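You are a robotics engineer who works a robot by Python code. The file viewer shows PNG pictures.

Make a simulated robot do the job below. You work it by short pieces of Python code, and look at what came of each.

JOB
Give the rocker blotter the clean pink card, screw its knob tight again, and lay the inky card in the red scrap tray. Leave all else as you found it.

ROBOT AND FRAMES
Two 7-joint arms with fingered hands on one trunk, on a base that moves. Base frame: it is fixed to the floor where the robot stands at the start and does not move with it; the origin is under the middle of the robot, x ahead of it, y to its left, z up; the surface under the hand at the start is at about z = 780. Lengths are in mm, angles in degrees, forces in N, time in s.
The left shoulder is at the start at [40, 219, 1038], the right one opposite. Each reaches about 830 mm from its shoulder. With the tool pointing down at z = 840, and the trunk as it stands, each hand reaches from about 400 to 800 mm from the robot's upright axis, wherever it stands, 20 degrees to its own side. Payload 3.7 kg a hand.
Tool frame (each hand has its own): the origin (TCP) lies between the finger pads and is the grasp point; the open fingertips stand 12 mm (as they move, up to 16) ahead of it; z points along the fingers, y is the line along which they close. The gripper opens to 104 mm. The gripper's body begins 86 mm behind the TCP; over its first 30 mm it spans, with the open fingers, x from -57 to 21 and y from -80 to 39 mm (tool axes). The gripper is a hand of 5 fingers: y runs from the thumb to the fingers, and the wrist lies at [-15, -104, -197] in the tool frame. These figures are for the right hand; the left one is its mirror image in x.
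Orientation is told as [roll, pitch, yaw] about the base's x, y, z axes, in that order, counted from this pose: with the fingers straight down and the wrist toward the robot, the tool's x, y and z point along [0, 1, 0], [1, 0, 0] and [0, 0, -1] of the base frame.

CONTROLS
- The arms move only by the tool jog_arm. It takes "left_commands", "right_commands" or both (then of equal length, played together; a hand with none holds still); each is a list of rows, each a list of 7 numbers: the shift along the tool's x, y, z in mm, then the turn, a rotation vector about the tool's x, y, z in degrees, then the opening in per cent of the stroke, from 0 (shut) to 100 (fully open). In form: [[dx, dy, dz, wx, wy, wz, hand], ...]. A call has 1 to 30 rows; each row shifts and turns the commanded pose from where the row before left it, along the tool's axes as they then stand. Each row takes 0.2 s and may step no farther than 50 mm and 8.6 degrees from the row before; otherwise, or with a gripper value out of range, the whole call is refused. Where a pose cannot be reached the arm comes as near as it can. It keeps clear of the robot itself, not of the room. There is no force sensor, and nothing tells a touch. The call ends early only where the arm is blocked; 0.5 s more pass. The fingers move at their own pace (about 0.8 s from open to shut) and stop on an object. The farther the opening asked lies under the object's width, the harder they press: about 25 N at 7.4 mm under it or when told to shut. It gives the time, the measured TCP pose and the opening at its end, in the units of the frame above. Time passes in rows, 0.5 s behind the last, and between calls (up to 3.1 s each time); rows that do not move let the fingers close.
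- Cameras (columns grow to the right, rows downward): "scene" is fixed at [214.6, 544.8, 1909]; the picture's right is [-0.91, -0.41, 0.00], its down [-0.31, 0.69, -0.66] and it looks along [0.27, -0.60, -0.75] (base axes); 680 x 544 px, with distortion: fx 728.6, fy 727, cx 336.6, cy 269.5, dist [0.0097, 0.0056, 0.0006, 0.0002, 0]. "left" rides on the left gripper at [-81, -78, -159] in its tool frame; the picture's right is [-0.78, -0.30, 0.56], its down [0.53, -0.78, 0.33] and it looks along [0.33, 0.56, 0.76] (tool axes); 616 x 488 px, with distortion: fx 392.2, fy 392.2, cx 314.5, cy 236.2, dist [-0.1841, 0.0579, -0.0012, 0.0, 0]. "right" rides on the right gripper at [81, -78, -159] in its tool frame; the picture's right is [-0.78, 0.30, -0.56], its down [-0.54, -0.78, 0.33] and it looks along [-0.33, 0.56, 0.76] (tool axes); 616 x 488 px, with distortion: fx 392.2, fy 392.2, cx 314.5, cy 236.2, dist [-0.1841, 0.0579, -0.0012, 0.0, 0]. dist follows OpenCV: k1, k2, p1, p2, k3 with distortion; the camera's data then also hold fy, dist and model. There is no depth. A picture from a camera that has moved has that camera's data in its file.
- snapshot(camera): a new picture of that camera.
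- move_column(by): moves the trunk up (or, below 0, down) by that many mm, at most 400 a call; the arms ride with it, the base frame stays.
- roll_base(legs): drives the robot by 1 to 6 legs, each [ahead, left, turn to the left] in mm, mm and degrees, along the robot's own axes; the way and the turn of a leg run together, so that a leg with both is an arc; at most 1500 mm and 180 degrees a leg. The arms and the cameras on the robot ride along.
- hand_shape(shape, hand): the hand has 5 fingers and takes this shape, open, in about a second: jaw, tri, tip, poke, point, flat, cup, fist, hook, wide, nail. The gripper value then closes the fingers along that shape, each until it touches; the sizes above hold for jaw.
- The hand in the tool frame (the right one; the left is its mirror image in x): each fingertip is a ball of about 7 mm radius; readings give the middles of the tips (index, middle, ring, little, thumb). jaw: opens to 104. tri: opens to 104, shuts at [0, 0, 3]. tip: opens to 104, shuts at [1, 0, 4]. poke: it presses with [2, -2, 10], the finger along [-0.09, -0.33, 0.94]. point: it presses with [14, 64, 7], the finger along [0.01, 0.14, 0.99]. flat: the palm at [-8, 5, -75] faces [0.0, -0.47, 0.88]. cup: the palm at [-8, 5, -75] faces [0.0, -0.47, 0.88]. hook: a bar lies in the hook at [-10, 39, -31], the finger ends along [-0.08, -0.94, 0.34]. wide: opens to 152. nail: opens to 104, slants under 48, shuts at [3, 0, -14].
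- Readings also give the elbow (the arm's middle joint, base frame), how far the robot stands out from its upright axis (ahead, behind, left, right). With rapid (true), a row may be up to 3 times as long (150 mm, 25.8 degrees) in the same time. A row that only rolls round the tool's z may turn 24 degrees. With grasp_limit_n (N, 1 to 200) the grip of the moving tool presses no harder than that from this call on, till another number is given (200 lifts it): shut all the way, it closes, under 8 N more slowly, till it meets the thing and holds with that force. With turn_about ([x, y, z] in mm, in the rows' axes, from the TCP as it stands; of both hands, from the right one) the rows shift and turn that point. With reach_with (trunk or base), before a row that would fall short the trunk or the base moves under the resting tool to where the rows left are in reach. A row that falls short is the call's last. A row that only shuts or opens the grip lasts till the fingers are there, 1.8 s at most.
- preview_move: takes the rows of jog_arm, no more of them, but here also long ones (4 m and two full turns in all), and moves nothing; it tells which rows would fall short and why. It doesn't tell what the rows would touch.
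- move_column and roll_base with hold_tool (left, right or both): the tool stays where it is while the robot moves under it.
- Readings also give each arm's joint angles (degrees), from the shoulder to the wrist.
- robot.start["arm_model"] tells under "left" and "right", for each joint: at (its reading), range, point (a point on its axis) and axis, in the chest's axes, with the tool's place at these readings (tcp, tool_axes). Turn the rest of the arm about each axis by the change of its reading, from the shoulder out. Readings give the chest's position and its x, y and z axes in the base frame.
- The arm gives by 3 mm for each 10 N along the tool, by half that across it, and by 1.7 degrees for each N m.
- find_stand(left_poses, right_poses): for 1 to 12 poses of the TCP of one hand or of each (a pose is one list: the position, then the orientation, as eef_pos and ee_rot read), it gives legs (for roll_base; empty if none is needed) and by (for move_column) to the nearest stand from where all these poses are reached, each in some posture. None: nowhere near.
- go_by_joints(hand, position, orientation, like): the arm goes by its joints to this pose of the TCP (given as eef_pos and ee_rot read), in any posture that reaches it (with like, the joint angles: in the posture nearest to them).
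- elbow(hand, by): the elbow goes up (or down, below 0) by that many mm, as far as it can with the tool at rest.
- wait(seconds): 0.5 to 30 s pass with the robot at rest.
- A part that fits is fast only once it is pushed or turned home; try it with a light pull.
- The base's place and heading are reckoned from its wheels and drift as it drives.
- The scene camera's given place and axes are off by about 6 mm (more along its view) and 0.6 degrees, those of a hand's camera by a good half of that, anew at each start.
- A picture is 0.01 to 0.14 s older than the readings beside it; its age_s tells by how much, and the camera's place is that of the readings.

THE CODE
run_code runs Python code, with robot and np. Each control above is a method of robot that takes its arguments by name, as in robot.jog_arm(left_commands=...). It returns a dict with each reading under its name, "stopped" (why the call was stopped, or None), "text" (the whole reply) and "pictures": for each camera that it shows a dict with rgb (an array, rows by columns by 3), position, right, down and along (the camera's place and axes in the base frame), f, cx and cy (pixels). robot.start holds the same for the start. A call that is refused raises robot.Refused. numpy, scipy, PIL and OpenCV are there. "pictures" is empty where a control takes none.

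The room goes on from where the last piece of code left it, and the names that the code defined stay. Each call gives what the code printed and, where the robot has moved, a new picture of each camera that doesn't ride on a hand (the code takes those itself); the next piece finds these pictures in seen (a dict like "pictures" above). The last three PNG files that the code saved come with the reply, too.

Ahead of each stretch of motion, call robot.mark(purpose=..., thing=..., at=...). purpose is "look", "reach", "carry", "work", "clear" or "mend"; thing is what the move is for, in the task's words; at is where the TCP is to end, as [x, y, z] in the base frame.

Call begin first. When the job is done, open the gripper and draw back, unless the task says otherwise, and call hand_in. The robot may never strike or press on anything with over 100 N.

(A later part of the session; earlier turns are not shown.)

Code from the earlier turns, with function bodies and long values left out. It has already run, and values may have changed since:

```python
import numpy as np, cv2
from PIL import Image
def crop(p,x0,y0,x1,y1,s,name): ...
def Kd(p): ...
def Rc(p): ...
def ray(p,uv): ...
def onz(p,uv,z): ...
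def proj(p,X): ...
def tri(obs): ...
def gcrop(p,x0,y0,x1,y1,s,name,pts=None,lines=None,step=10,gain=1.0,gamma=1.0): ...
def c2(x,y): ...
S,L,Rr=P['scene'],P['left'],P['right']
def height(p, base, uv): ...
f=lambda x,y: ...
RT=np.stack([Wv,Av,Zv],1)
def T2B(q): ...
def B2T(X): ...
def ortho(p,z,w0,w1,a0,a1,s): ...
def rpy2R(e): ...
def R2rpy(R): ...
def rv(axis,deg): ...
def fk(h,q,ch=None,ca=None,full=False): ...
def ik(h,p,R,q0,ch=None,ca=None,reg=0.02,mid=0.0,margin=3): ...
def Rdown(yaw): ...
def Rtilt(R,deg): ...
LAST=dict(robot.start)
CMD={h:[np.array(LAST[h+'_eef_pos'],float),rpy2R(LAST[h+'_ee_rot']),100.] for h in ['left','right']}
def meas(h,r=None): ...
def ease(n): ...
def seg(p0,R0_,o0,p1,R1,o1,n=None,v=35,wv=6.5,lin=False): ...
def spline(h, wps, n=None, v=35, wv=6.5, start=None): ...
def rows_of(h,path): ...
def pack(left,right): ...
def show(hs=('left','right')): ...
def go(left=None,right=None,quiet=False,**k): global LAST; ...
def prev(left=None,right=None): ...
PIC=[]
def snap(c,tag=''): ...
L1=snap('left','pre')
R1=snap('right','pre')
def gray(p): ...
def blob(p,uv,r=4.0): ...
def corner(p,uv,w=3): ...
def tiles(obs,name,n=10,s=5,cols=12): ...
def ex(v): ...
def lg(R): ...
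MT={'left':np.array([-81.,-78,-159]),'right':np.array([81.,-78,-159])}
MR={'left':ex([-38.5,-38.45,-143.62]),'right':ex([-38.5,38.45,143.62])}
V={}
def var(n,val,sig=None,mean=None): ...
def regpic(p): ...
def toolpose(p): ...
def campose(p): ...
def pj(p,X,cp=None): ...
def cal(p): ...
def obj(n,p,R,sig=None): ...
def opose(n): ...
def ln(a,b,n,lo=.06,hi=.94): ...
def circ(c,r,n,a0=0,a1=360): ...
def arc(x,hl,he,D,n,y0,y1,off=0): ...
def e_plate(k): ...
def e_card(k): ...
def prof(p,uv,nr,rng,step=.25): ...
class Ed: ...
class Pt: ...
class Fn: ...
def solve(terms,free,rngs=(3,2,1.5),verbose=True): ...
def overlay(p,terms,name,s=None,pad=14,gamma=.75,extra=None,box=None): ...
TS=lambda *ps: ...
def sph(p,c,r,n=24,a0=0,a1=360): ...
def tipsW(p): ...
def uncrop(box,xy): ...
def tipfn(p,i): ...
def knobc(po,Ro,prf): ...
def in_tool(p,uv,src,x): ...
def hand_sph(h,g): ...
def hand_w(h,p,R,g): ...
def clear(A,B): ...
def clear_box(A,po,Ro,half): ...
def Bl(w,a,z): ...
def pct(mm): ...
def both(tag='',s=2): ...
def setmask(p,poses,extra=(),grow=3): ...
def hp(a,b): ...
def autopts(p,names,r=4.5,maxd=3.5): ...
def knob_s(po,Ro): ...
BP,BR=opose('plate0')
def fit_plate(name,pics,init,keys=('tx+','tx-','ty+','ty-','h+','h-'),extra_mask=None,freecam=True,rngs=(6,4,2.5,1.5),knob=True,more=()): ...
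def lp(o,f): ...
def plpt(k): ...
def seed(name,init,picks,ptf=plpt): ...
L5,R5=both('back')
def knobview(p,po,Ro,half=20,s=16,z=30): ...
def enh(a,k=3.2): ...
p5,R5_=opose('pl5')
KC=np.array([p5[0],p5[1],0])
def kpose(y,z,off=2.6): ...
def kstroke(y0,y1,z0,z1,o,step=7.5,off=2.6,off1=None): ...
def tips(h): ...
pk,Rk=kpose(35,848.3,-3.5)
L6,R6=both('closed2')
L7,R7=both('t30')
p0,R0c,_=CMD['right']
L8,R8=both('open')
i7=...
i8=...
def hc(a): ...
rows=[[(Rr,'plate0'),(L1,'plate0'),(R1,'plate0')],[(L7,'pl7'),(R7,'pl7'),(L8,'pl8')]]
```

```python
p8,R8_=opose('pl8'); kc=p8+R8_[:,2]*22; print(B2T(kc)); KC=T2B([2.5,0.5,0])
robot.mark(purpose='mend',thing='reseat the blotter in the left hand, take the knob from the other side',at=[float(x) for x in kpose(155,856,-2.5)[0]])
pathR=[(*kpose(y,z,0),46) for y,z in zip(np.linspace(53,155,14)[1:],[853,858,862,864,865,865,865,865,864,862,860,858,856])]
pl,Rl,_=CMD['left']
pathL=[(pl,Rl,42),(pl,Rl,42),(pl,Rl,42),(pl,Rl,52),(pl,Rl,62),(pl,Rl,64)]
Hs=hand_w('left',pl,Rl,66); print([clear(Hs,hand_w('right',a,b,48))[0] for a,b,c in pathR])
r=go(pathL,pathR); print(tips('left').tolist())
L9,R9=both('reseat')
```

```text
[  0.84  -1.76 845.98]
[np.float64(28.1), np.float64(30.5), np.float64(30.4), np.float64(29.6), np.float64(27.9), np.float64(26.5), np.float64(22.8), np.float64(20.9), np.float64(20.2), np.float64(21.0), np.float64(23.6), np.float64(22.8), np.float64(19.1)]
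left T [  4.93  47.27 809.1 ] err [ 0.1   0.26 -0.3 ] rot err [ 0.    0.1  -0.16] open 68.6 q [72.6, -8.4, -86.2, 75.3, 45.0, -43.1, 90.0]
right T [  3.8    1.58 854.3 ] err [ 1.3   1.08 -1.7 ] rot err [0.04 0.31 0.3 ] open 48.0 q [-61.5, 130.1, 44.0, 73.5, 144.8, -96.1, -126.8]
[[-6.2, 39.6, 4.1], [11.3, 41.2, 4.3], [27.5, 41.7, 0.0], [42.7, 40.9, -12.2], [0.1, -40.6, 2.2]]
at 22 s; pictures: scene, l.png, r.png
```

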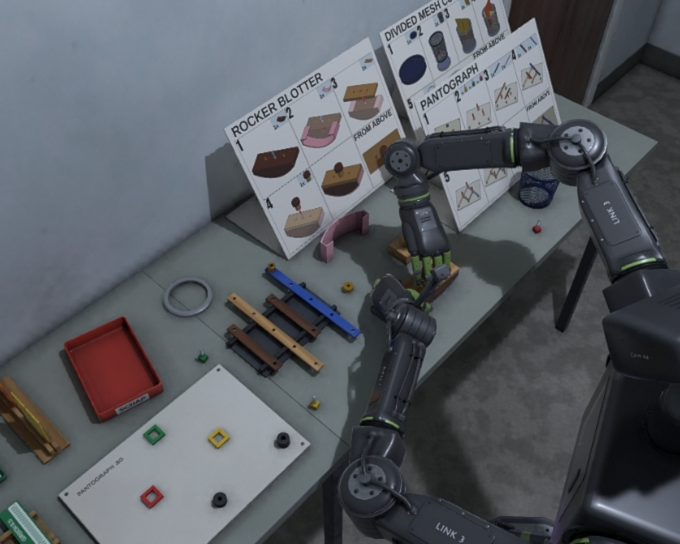

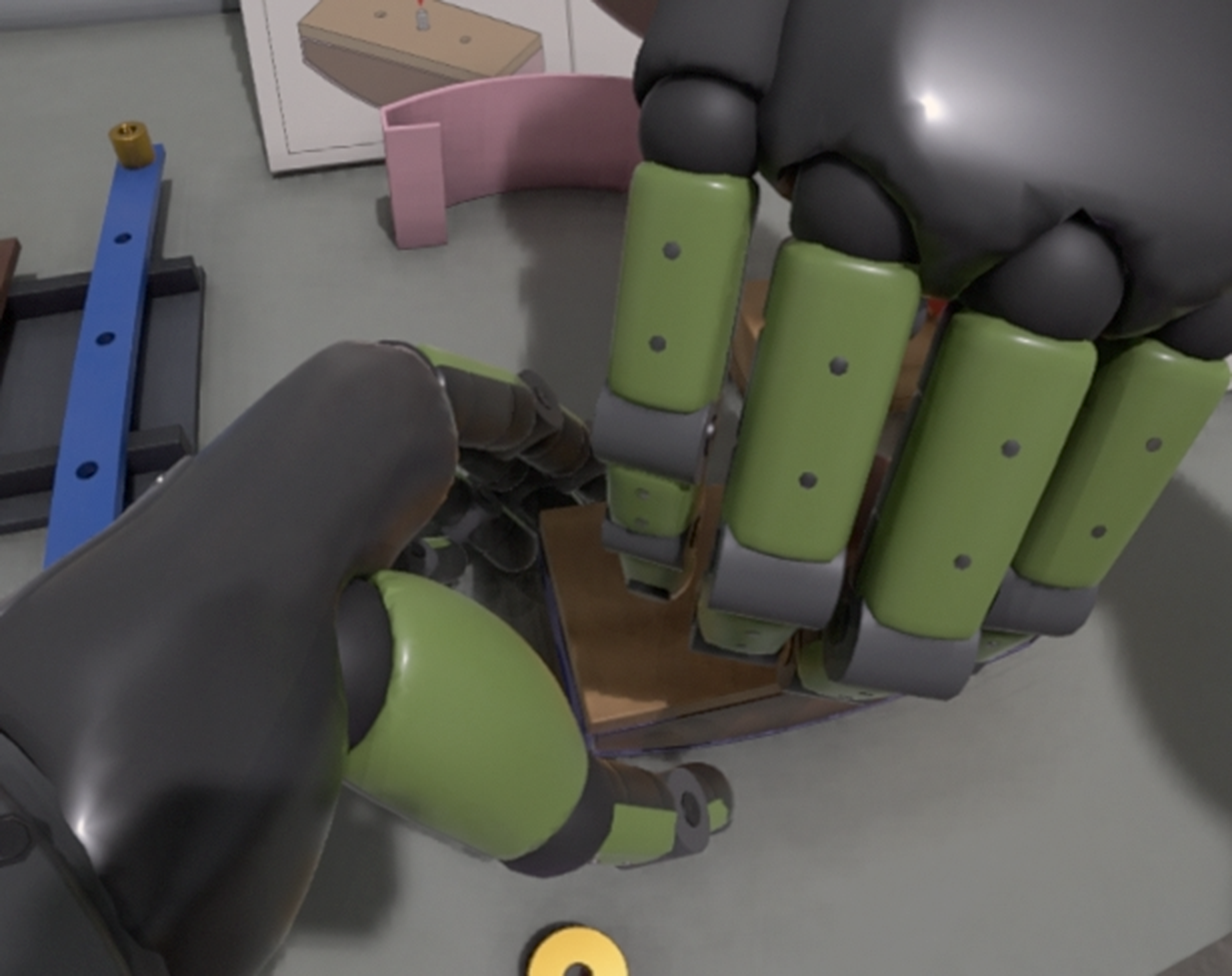

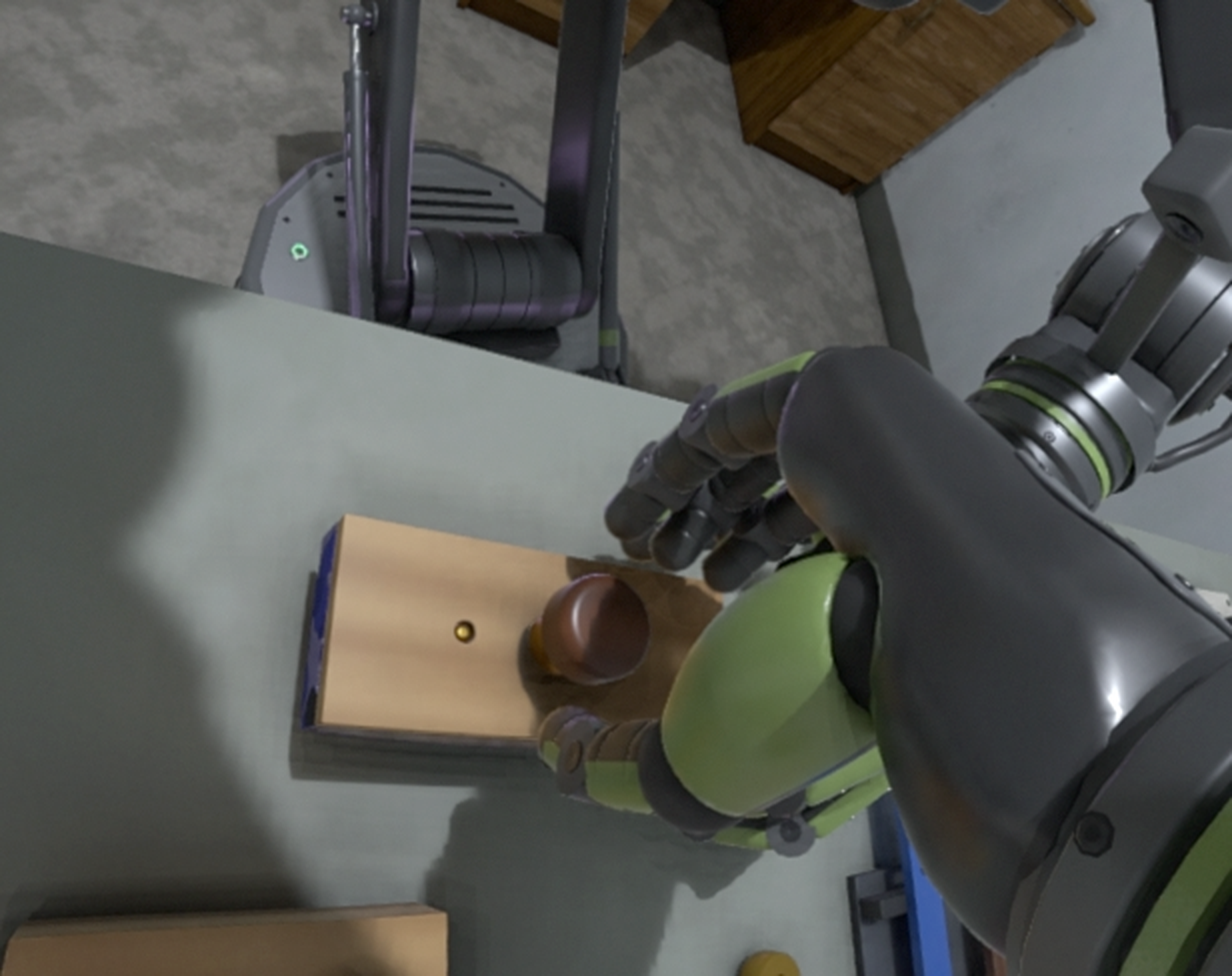

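```python
i9=seed('pl9',(BP,BR),[(L9,'fl',c2(540,511)),(L9,'nl',c2(592,727)),(R9,'nr',c2(346,514)),(R9,'fr',c2(321,724)),(R9,'h-',c2(464,631))])
E9=fit_plate('pl9',[L9,R9],i9,rngs=(2.5,1.5,1.2),keys=('tx+','tx-','ty+','ty-','h-'))
overlay(R9,E9,'a.png',extra=[sph(R9,c,7)[0] for c in tipsW(R9)]+knobc(*opose('pl9'),[(0,8.5),(17,14),(27,14)]))
for h,p in (('left',L9),('right',R9)): print(h,B2T(toolpose(p)[0]),(toolpose(p)[0]-CMD[h][0])@RT)
Image.fromarray(hc(knobview(R9,*opose('pl9'),half=18,s=12,z=31))).save('b.png')
```

```text
n 10 median px 0.252 rms 0.54
n 89 median px 0.096 rms 0.267
pl9 pos [  3.91   1.1  820.44] rot [ 0.19  0.4  -3.38] sd [0.37 0.31 0.57 0.31 0.53 0.1 ] 4
left [  4.44  46.81 809.2 ] [-0.38 -0.2  -0.2 ]
right [  3.64   1.77 853.67] [ 1.14  1.27 -2.33]
at 22 s; pictures: a.png, b.png
```

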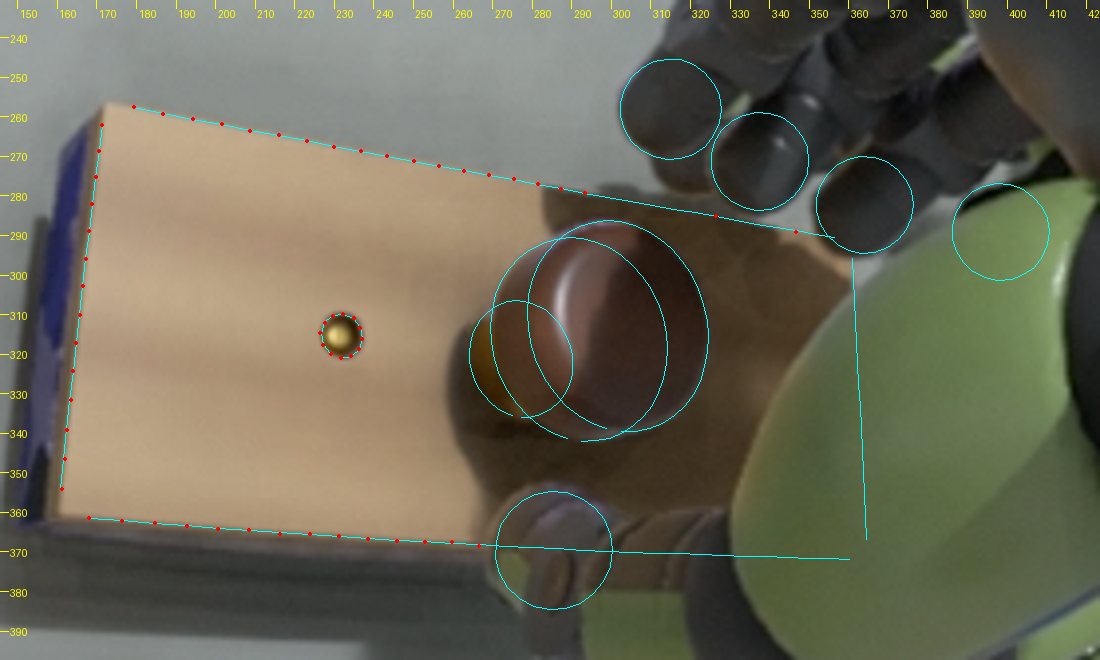

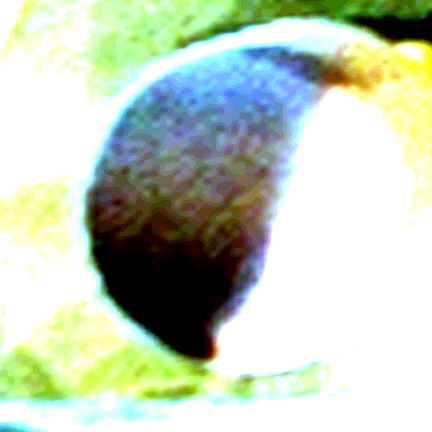

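```python
def regpic(p,wc=.5):
    if 'id' in p: return
    p['id']=[i for i,q in enumerate(PIC) if q is p][0]; c=p['cam']
    if c=='scene': return
    tp,tR=meas(c,p['rd']); R2=Rc(p)@MR[c].T; Rm=ex(lg(R2@tR.T)/2)@tR
    pm=(tp+p['position']-Rm@MT[c])/2; p['pm']=pm
    p['tool0']=(pm*(1-wc)+wc*p['cmd'][c][0],Rm); var('t%d'%p['id'],np.zeros(6),[.8]*3+[.08]*3)
for p in (L9,R9): del p['id']; regpic(p)
flat=lambda o,z=822.6: Fn(lambda:np.r_[(opose(o)[0][2]-z)/.25,lg(RT.T@opose(o)[1])[1]/.25])
more=[Pt(L9,'fl',c2(540,511),.7,lp('pl9',plpt('fl'))),Pt(L9,'nl',c2(592,727),.7,lp('pl9',plpt('nl'))),flat('pl9')]
E9=fit_plate('pl9',[L9,R9],opose('pl9'),rngs=(4,2.5,1.5,1.2),keys=('tx+','tx-','ty+','ty-','h-'),more=more)
for h,p in (('left',L9),('right',R9)): print(h,B2T(toolpose(p)[0]),(toolpose(p)[0]-CMD[h][0])@RT)
overlay(L9,E9,'a.png')
p9,R9_=opose('pl9'); by=lg(RT.T@R9_)[2]
for a0 in (32,36,40):
    RH=Rtilt(Rdown(by),-42); pH=np.array([p9[0],p9[1],809.6])+R9_[:,1]*a0; Hs=hand_w('left',pH,RH,50); KC=np.array([p9[0],p9[1],0])
    print(a0,[clear(Hs,hand_w('right',*kpose(y,848.3,-2.5),g))[0] for y in (35,80,120,155,175,195,210) for g in (20,46)])
```

```text
n 94 median px 0.104 rms 0.466
pl9 pos [  3.23   1.34 822.54] rot [ 0.28 -0.   -3.39] sd [0.37 0.34 0.23 0.31 0.22 0.1 ] 4
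left [  4.33  46.74 809.41] [-0.5  -0.27  0.01]
right [  2.89   2.06 855.46] [ 0.39  1.56 -0.54]
32 [np.float64(24.5), np.float64(13.8), np.float64(17.6), np.float64(7.5), np.float64(5.4), np.float64(-0.4), np.float64(12.8), np.float64(4.8), np.float64(7.8), np.float64(4.1), np.float64(12.7), np.float64(16.3), np.float64(20.0), np.float64(14.5)]
36 [np.float64(26.5), np.float64(16.2), np.float64(20.6), np.float64(10.6), np.float64(8.6), np.float64(2.8), np.float64(15.2), np.float64(7.6), np.float64(11.4), np.float64(7.9), np.float64(16.0), np.float64(19.4), np.float64(23.1), np.float64(17.2)]
40 [np.float64(28.8), np.float64(19.0), np.float64(23.8), np.float64(13.9), np.float64(12.0), np.float64(6.3), np.float64(17.9), np.float64(10.6), np.float64(15.0), np.float64(11.8), np.float64(18.9), np.float64(22.4), np.float64(26.3), np.float64(20.2)]
at 22 s; pictures: a.png
```

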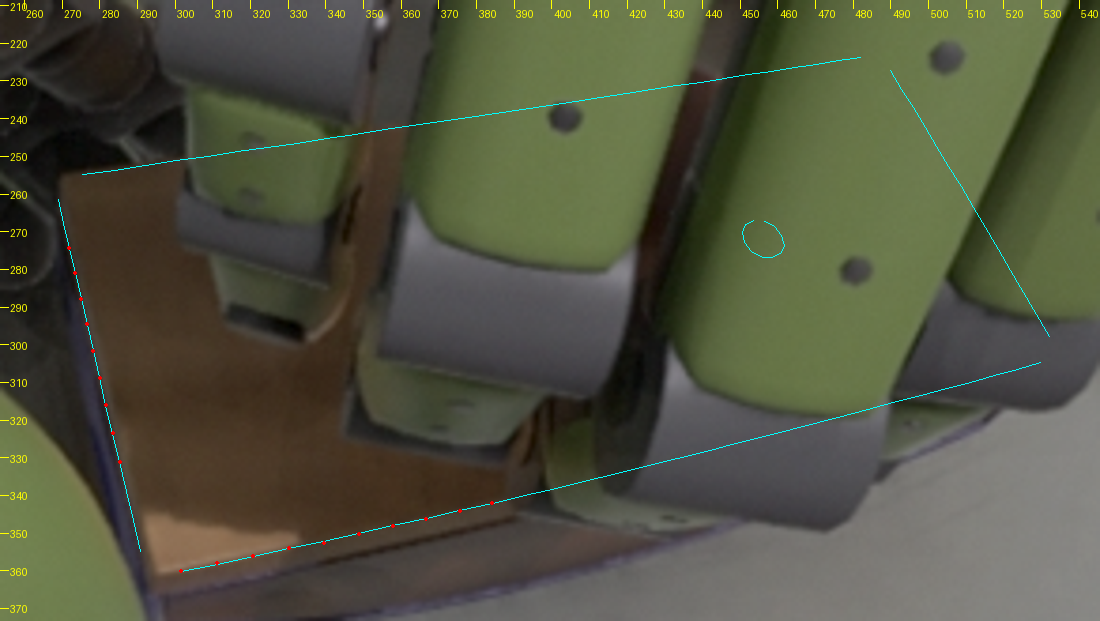

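```python
RH=Rtilt(Rdown(by),-42); pH=np.array([p9[0],p9[1],811.5])+R9_[:,1]*37-R9_[:,0]*0.8
KB=RT@np.array([.4,1.3,-.4]); KC=np.array([p9[0],p9[1],0])-KB
robot.mark(purpose='reach',thing='rocker blotter body and knob',at=[float(x) for x in pH])
pl,Rl,_=CMD['left']; pk,Rk=kpose(152,848.3,-2.5)
r=go(seg(pl,Rl,64,pH,RH,60,n=2)+[(pH,RH,34)]*3,seg(*CMD['right'],pk,Rk,38,n=3))
print(tips('left').tolist())
L10,R10=both('H closed')
E10=fit_plate('pl10',[L10,R10],opose('pl9'),rngs=(5,3,1.5,1.2),keys=('tx+','tx-','ty+','ty-','h-'))
def krel(nm,b): p_,R_=opose(nm); tp,tR=toolpose(b); print('knob in right tool',tR.T@(p_+R_[:,2]*22-tp), 'R tcp-cmd',(tp-b['cmd']['right'][0])@RT)
krel('pl10',R10)
```

```text
left T [  3.72  36.96 812.  ] err [-0.9  -1.36  0.32] rot err [0.01 0.1  0.09] open 46.6 q [73.3, -9.7, -86.4, 72.7, 49.7, -41.2, 85.0]
right T [  5.32   3.98 848.9 ] err [1.31 1.74 0.2 ] rot err [-0.35  0.19  0.1 ] open 40.7 q [-62.0, 129.7, 43.8, 73.8, 145.2, -94.0, -124.6]
[[-5.2, 33.9, 3.8], [10.7, 34.6, 2.9], [27.7, 33.2, -0.1], [42.8, 31.5, -11.5], [-0.4, -29.0, 3.2]]
n 72 median px 0.054 rms 0.107
pl10 pos [  3.82   0.08 822.27] rot [ 0.5   0.4  -2.86] sd [0.42 0.64 0.69 0.29 0.56 0.09] 3
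knob in right tool [ 2.35 -1.02  4.6 ] R tcp-cmd [0.17 0.22 0.16]
at 24 s; pictures: scene, l.png, r.png
```

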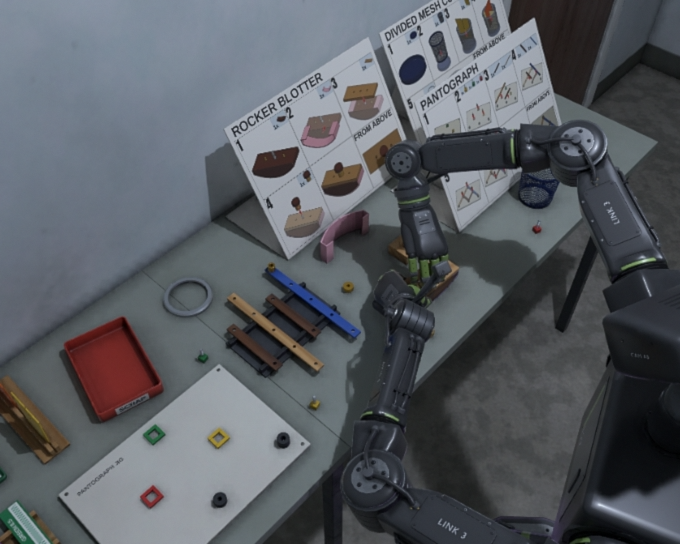

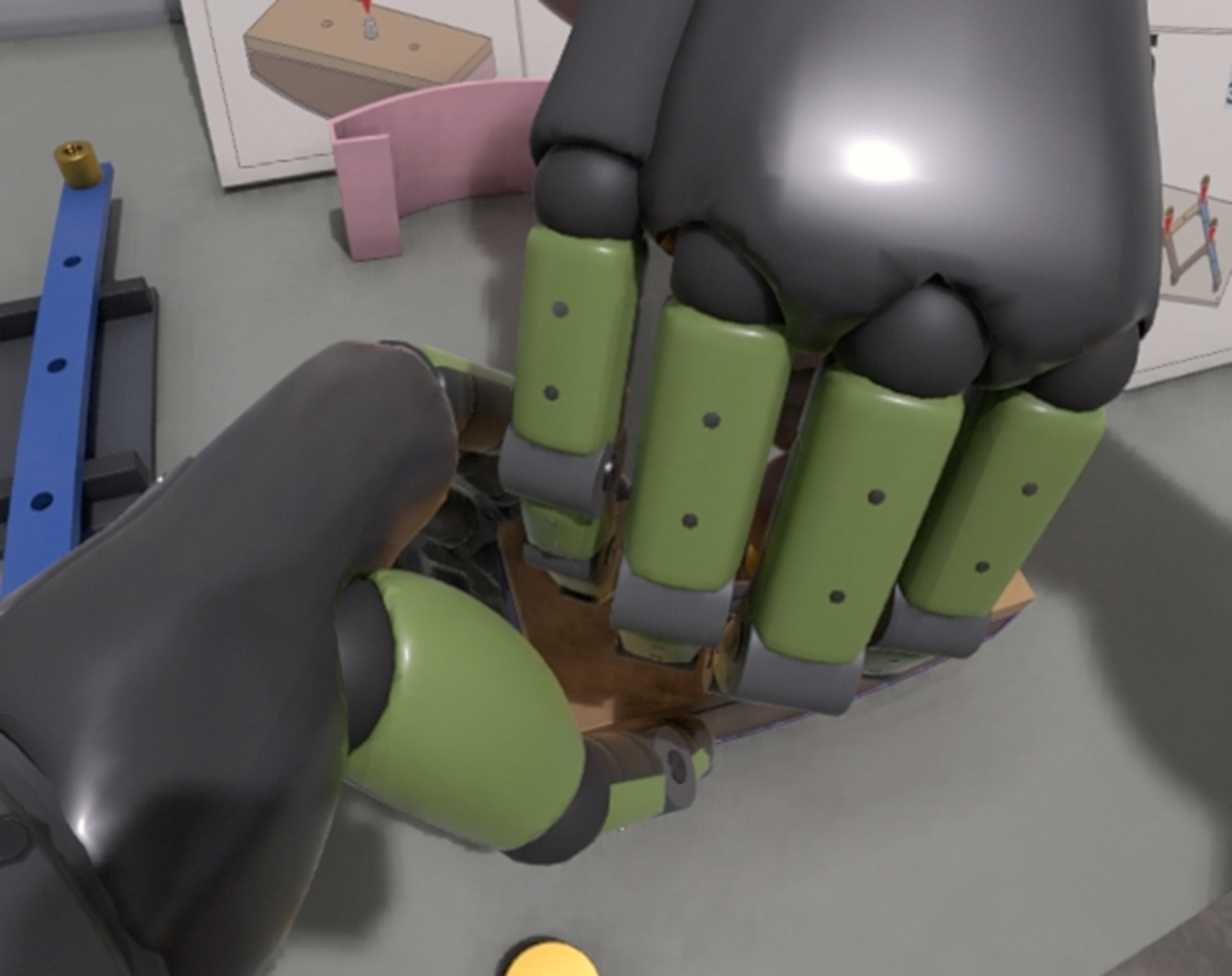

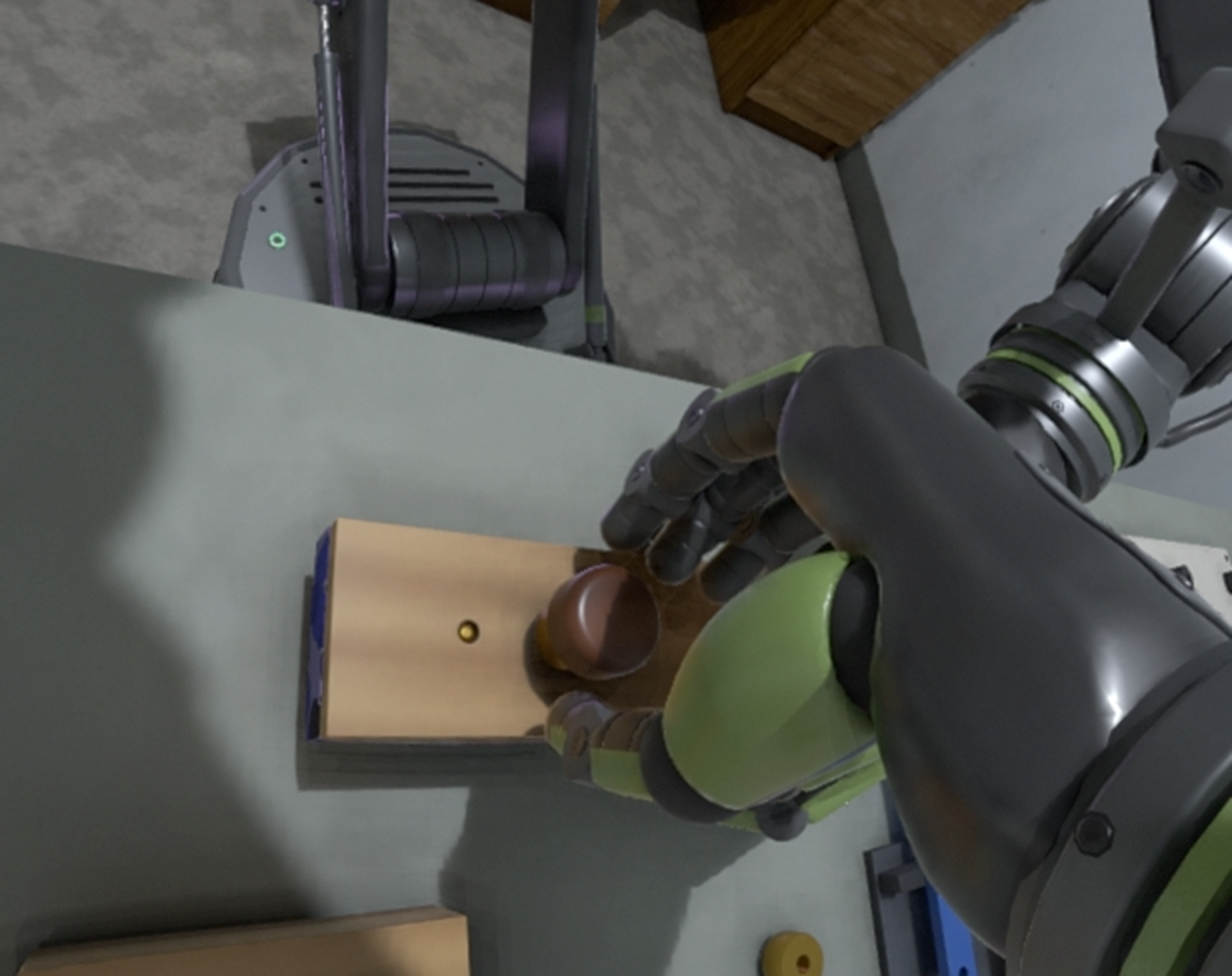

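```python
p10,R10_=opose('pl10'); kc=p10+R10_[:,2]*22; KC=np.array([kc[0],kc[1],0])-(toolpose(R10)[0]-CMD['right'][0])*[1,1,0]
robot.mark(purpose='work',thing='unscrew the knob',at=[float(x) for x in kpose(200,848,-1)[0]])
pk,Rk=kpose(152,847.8,-1.0)
r=go(None,[(pk,Rk,30),(pk,Rk,0),(pk,Rk,0)],quiet=True)
lastpl='pl10'; NP=[10]
def state(tag):
    global lastpl
    a=snap('left',tag); b=snap('right',tag); regpic(a); regpic(b); NP[0]+=1; nm='pl%d'%NP[0]
    E=fit_plate(nm,[a,b],opose(lastpl),rngs=(7,4,2,1.2),keys=('tx+','tx-','ty+','ty-','h-','h+')); lastpl=nm
    krel(nm,b); print('  R tips',tips('right')[[0,1,4]].tolist(),'L tips',tips('left')[[0,1,2,4]].tolist()); show()
    p_,R_=opose(nm); tp,tR=toolpose(b); return a,b,E,tR.T@(p_+R_[:,2]*22-tp)
a,b,E,k0=state('c')
y=152
for i in range(2):
    r=go(None,kstroke(y,y+8,847.8,847.8,0,off=-1,step=4),quiet=True); y+=8
    a,b,E,k=state('y%d'%y)
    if np.hypot(*(k-k0)[:2])>4: break
overlay(b,E,'a.png',extra=[sph(b,c,7)[0] for c in tipsW(b)])
```

```text
n 90 median px 0.076 rms 0.262
pl11 pos [  3.43   0.69 823.66] rot [ 0.62 -0.17 -3.24] sd [0.33 0.52 0.49 0.29 0.54 0.09] 4
knob in right tool [1.23 1.18 3.29] R tcp-cmd [0.72 0.45 1.14]
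  R tips [[6.0, 19.8, 3.3], [-10.9, 15.1, 2.8], [-0.1, -17.2, 1.9]] L tips [[-7.0, 33.4, 3.5], [9.5, 34.6, 2.4], [27.7, 33.2, -0.1], [-0.4, -29.0, 3.2]]
left T [  3.85  37.22 811.8 ] err [-0.77 -1.1   0.12] rot err [0.01 0.1  0.19] open 45.5 q [73.3, -9.7, -86.4, 72.8, 49.6, -41.2, 85.1]
right T [  5.53   0.79 847.3 ] err [ 1.27  0.24 -0.5 ] rot err [-0.27  0.14  0.1 ] open 21.5 q [-62.1, 129.5, 43.7, 73.6, 145.1, -94.1, -124.8]
n 93 median px 0.073 rms 0.19
pl12 pos [  3.21  -0.58 822.38] rot [ 1.31 -0.72 -3.69] sd [0.29 0.43 0.43 0.26 0.48 0.08] 4
knob in right tool [2.18 2.21 4.09] R tcp-cmd [ 1.61 -0.39  0.66]
  R tips [[6.2, 19.2, 4.2], [-12.1, 14.3, 3.6], [2.4, -16.1, 2.8]] L tips [[-7.0, 33.4, 3.5], [9.5, 34.6, 2.4], [27.9, 31.8, -0.1], [0.3, -30.2, 3.8]]
left T [  3.79  37.09 812.4 ] err [-0.83 -1.23  0.72] rot err [-0.    0.   -0.31] open 45.0 q [73.5, -9.7, -86.4, 72.6, 50.3, -40.8, 84.1]
right T [  5.28   2.18 848.8 ] err [1.15 1.57 1.  ] rot err [-0.13 -0.06 -0.  ] open 18.3 q [-63.0, 131.4, 44.5, 72.6, 143.2, -97.2, -130.7]
n 85 median px 0.078 rms 0.196
pl13 pos [  2.57  -0.84 822.53] rot [ 1.49 -0.63 -2.87] sd [0.41 0.65 0.7  0.26 0.44 0.08] 3
knob in right tool [2.93 2.63 4.08] R tcp-cmd [1.52 0.25 0.79]
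  R tips [[6.4, 19.8, 3.6], [-11.0, 13.0, 3.0], [4.3, -15.2, 2.8]] L tips [[-7.0, 33.4, 3.5], [10.2, 33.4, 3.3], [28.2, 31.2, -0.2], [-0.3, -30.0, 3.6]]
left T [  3.09  37.28 812.5 ] err [-1.53 -1.04  0.82] rot err [ 0.   -0.   -0.21] open 44.9 q [73.4, -9.6, -86.4, 72.9, 50.0, -40.9, 84.5]
right T [  5.5    2.78 848.7 ] err [1.5  2.13 0.9 ] rot err [ 0.02  0.1  -0.4 ] open 18.3 q [-63.9, 133.4, 45.2, 71.7, 141.1, -100.1, -136.7]
at 27 s; pictures: scene, a.png
```

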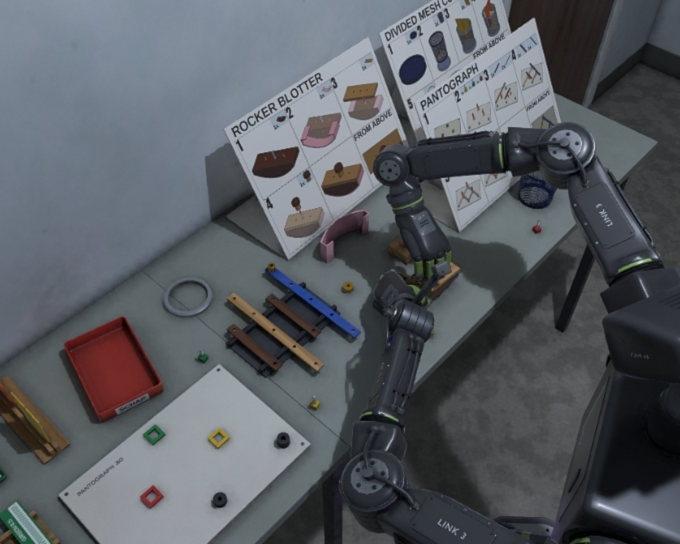

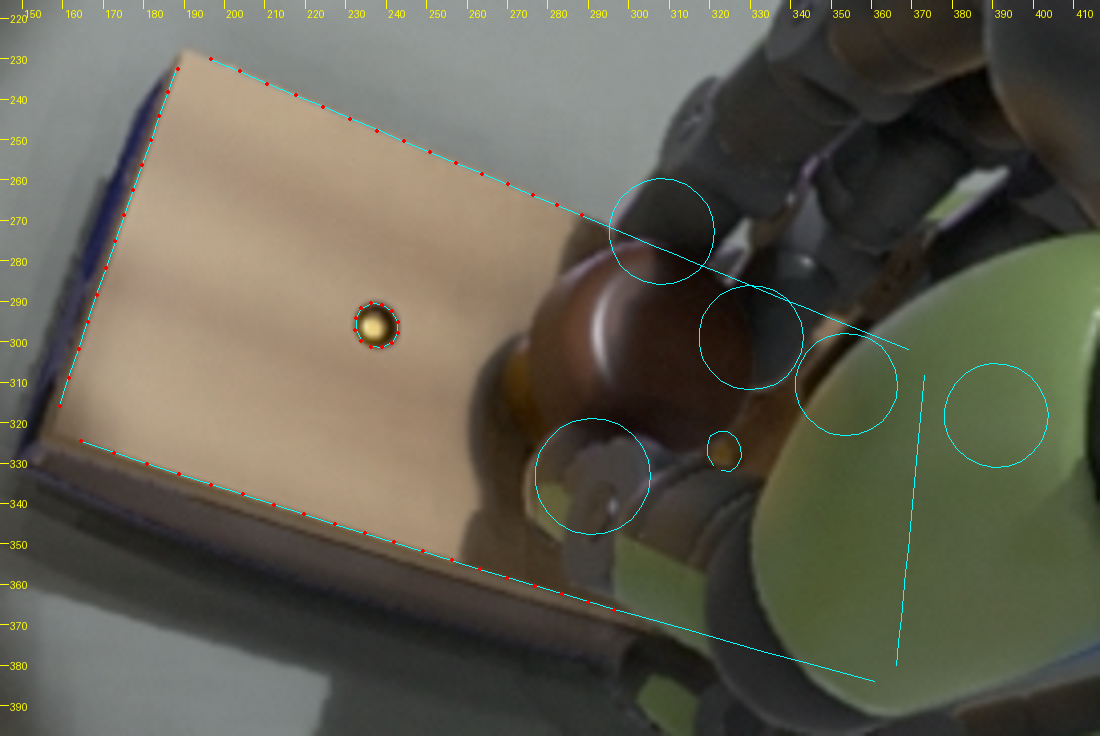

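```python
for i in range(3):
    r=go(None,kstroke(y,y+10,847.8,847.8,0,off=-1,step=5),quiet=True); y+=10
    a,b,E,k=state('y%d'%y)
    if np.hypot(*(k-k0)[:2])>4.5 or abs(tips('right')[4][0]-k[0])>7: break
overlay(b,E,'a.png',extra=[sph(b,c,7)[0] for c in tipsW(b)])
```

```text
n 82 median px 0.119 rms 0.302
pl14 pos [  2.75  -0.62 823.36] rot [ 1.84 -1.12 -2.56] sd [0.36 0.44 0.47 0.26 0.4  0.09] 4
knob in right tool [3.53 2.46 3.34] R tcp-cmd [1.09 1.43 0.9 ]
  R tips [[6.4, 19.8, 3.6], [-11.0, 13.0, 3.0], [3.3, -15.0, 1.9]] L tips [[-7.0, 33.4, 3.5], [10.2, 33.4, 3.3], [28.2, 31.2, -0.2], [-0.3, -30.0, 3.6]]
left T [  3.12  37.19 812.4 ] err [-1.5  -1.13  0.72] rot err [ 0.   -0.   -0.21] open 44.8 q [73.4, -9.6, -86.4, 72.8, 50.0, -41.0, 84.5]
right T [  6.1    0.98 848.9 ] err [2.28 0.31 1.1 ] rot err [ 0.3  -0.01 -0.3 ] open 17.4 q [-64.3, 135.1, 45.8, 72.1, 137.7, -102.7, -144.0]
n 67 median px 0.089 rms 0.178
pl15 pos [  1.62  -0.64 821.39] rot [ 1.58  0.14 -2.18] sd [0.41 0.8  0.82 0.26 0.35 0.11] 3
knob in right tool [1.93 2.46 4.74] R tcp-cmd [0.21 0.34 0.31]
  R tips [[6.8, 18.8, 3.7], [-10.6, 14.0, 3.1], [-0.5, -15.4, 1.7]] L tips [[-7.0, 33.4, 3.5], [10.0, 32.8, 4.4], [28.2, 31.2, -0.2], [-0.3, -30.0, 3.6]]
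left T [  3.75  38.45 812.4 ] err [-0.86  0.13  0.72] rot err [-0.1   0.01 -0.21] open 44.1 q [73.5, -9.7, -86.3, 72.7, 50.3, -41.1, 84.4]
right T [  5.82   0.57 848.7 ] err [ 2.17 -0.09  0.9 ] rot err [-0.03  0.2  -0.3 ] open 17.0 q [-63.7, 137.5, 44.4, 72.8, 134.9, -104.5, -151.9]
n 39 median px 0.26 rms 0.44
pl16 pos [  1.97  -0.25 822.58] rot [ 2.79  0.66 -1.19] sd [0.43 0.61 0.59 0.36 0.58 0.18] 3
knob in right tool [2.71 1.12 2.4 ] R tcp-cmd [-1.02  0.98 -0.83]
  R tips [[6.3, 7.3, 0.3], [-9.8, 13.1, 4.4], [-5.9, 7.6, -6.2]] L tips [[-6.2, 36.2, 4.3], [11.3, 33.6, 4.1], [27.5, 32.2, 0.4], [-4.8, -26.6, 2.6]]
left T [  5.72  39.84 813.7 ] err [1.1  1.52 2.02] rot err [-0.08  0.4   0.49] open 45.0 q [73.5, -9.7, -86.2, 72.2, 50.2, -41.3, 84.7]
right T [  2.47   1.14 847.8 ] err [-1.02  0.52  0.  ] rot err [0.16 0.47 0.2 ] open 8.0 q [-63.4, 138.5, 44.8, 75.5, 130.7, -105.7, -158.8]
at 30 s; pictures: scene, a.png
```

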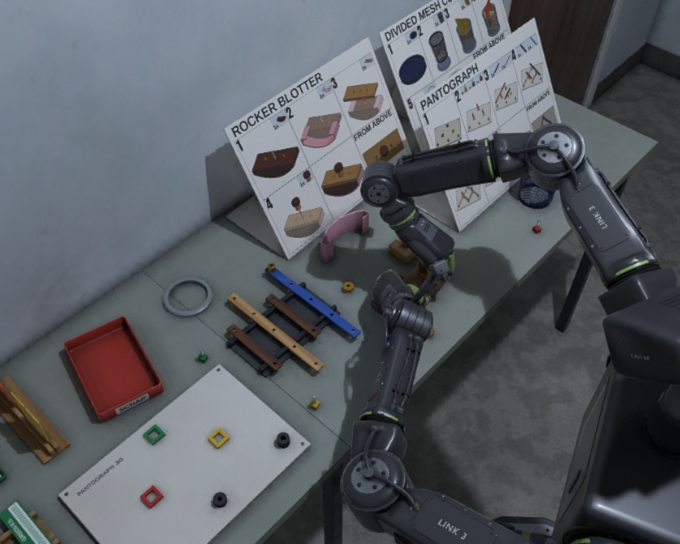

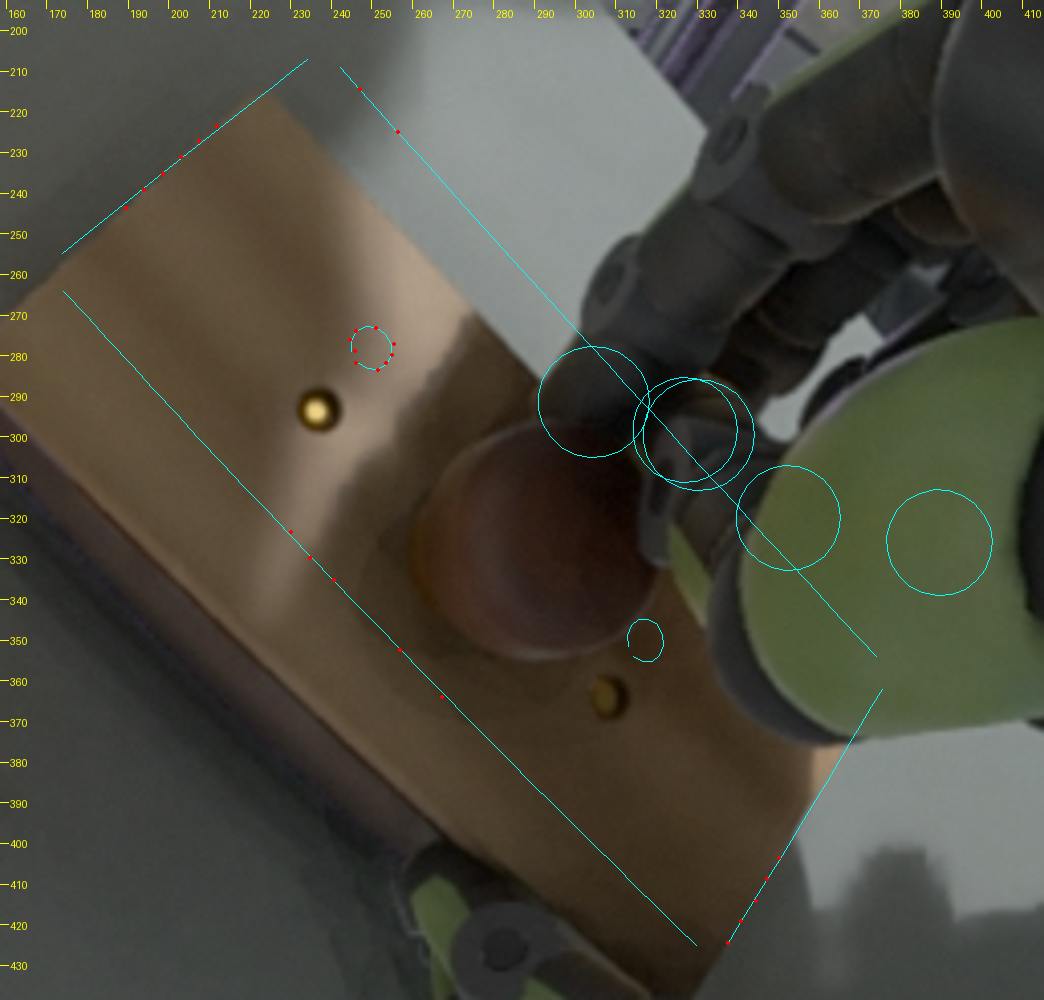

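```python
robot.mark(purpose='work',thing='knob: open and swing back for the next stroke',at=[float(x) for x in kpose(45,860,0)[0]])
p0,R0c,_=CMD['right']
ys=np.linspace(y,45,20)[1:]; zs=np.interp(np.arange(19),[0,4,18],[851,866,866])
r=go(None,[(p0,R0c,42)]+[(*kpose(yy,z,0),42) for yy,z in zip(ys,zs)])
L17,R17=both('back'); print(tips('left').tolist())
E17=fit_plate('pl17',[L17,R17],opose('pl10'),rngs=(8,5,3,1.5,1.2))
rows=[[(Rr,'plate0'),(L1,'plate0'),(R1,'plate0')],[(L7,'pl7'),(L17,'pl17'),(R17,'pl17')]]
Image.fromarray(np.vstack([np.hstack([enh(knobview(p,*opose(o),half=27,s=8,z=18),2) for p,o in row]) for row in rows])).save('b.png')
```

```text
right T [  4.33  -0.67 866.4 ] err [ 0.54 -0.33  0.4 ] rot err [-0.    0.14  0.2 ] open 43.5 q [-11.9, 109.2, 4.3, 115.5, 104.1, -37.9, -0.6]
[[-6.2, 34.1, 4.3], [10.8, 32.5, 2.4], [28.1, 27.0, -0.3], [43.0, 29.8, -12.6], [-0.5, -29.7, 3.1]]
n 98 median px 0.131 rms 0.313
pl17 pos [  3.99  -1.96 824.16] rot [ 0.48  4.51 -0.23] sd [0.28 0.2  0.38 0.19 0.41 0.11] 12
at 35 s; pictures: scene, l.png, r.png, b.png
```

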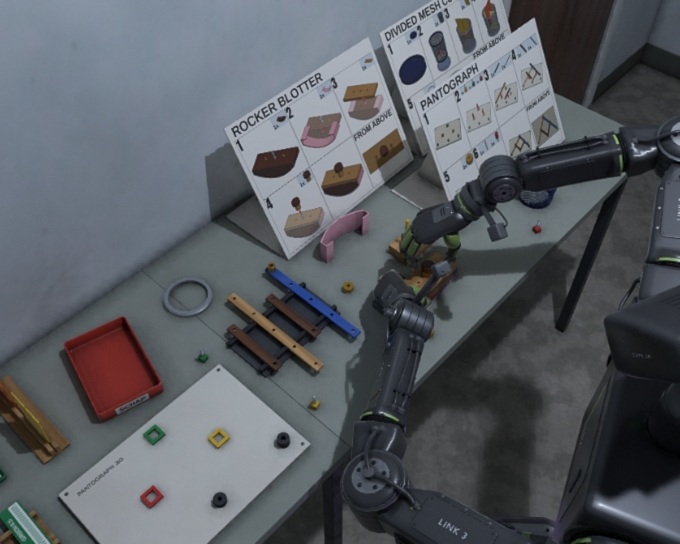

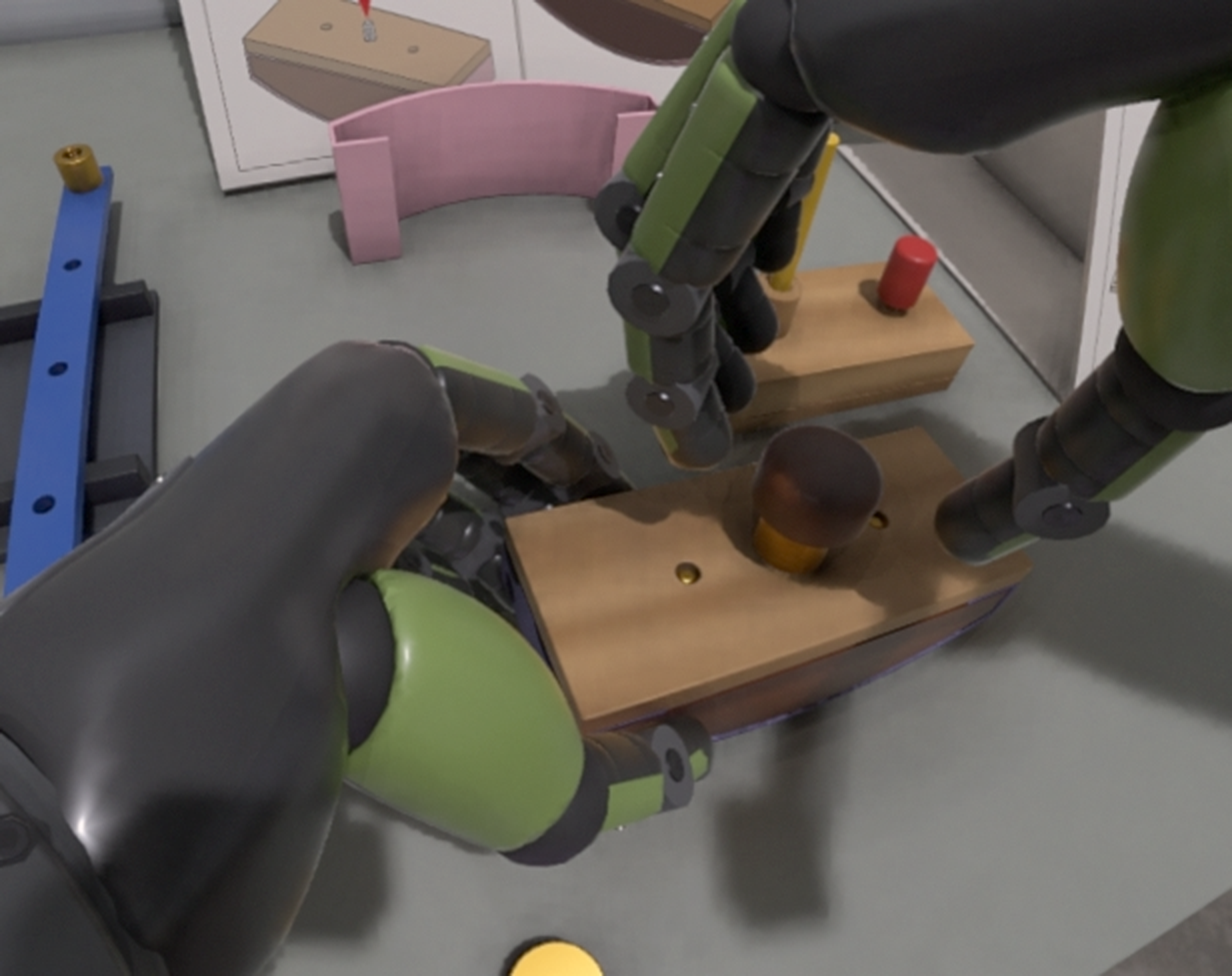

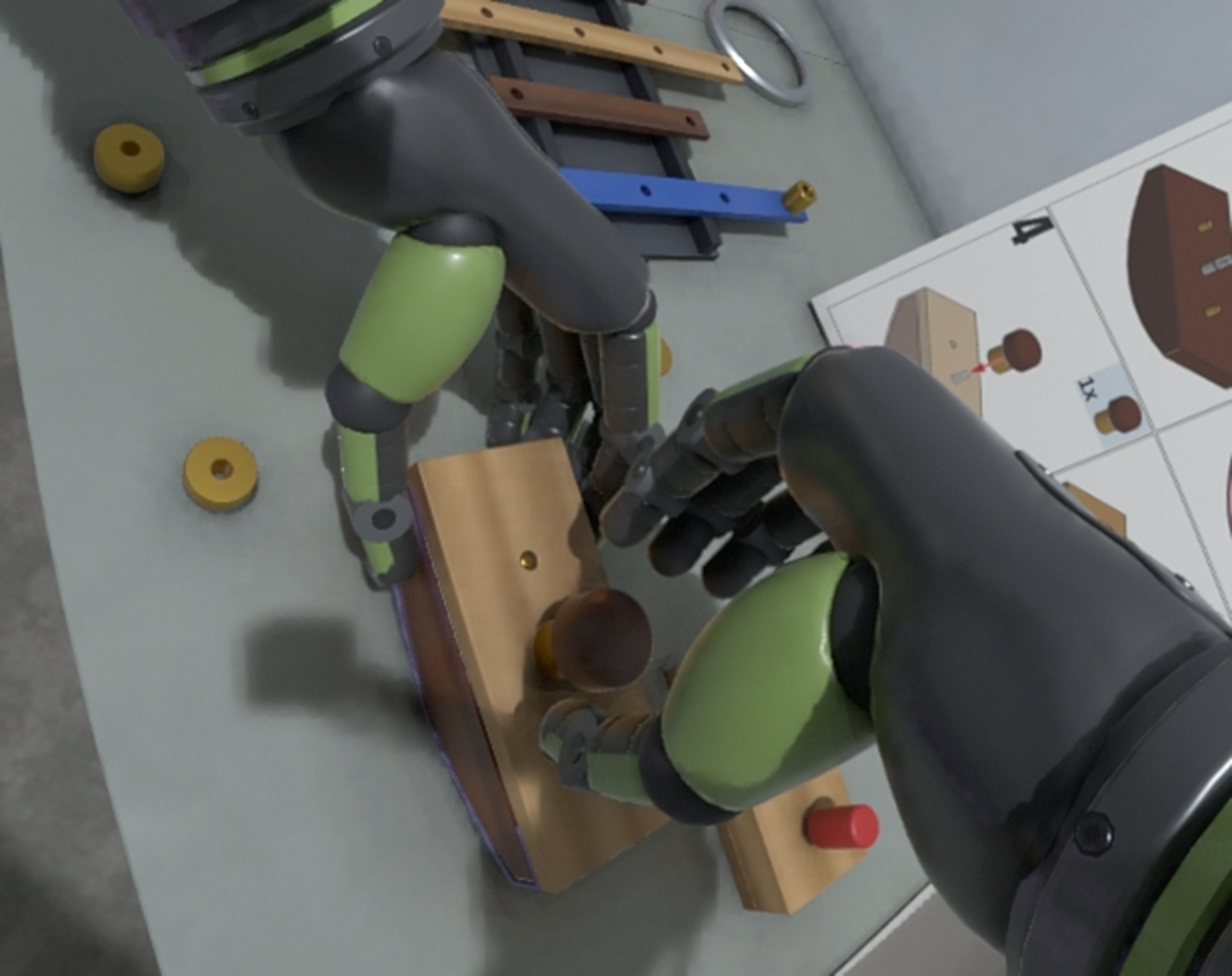

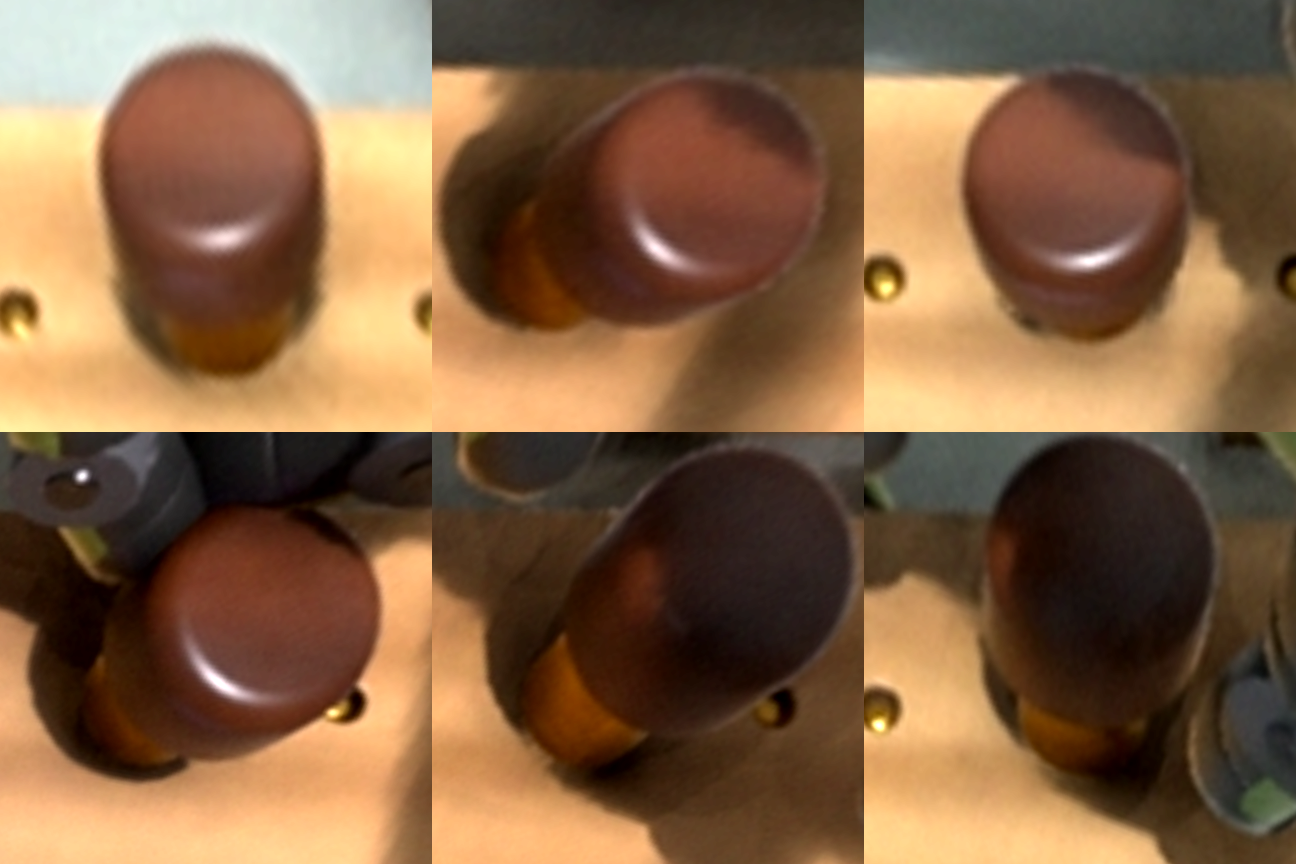

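```python
for p in (L17,R17): V['t%d'%p['id']][:]=0
i17=seed('pl17',(BP,BR),[(L17,'fl',c2(506,517)),(L17,'nl',c2(580,720)),(L17,'nr',c2(1033,563)),(L17,'fr',c2(920,427)),(L17,'h+',c2(688,573)),(R17,'nl',c2(417,463)),(R17,'fl',c2(561,437)),(R17,'h+',c2(529,560))])
E17=fit_plate('pl17',[L17,R17],i17,rngs=(2,1.5,1.2))
overlay(L17,E17,'a.png',extra=knobc(*opose('pl17'),[(0,8.5),(17,14),(27,14)]),gamma=.6); overlay(R17,E17,'b.png',extra=knobc(*opose('pl17'),[(0,8.5),(17,14),(27,14)]),gamma=.6)
gcrop(L1,225,15,300,85,13,'c.png',step=5)
```

```text
n 16 median px 0.623 rms 0.627
n 136 median px 0.107 rms 0.194
pl17 pos [  7.58  -2.97 825.13] rot [3.42 3.73 0.64] sd [0.24 0.17 0.35 0.15 0.18 0.1 ] 12
at 35 s; pictures: a.png, b.png, c.png
```

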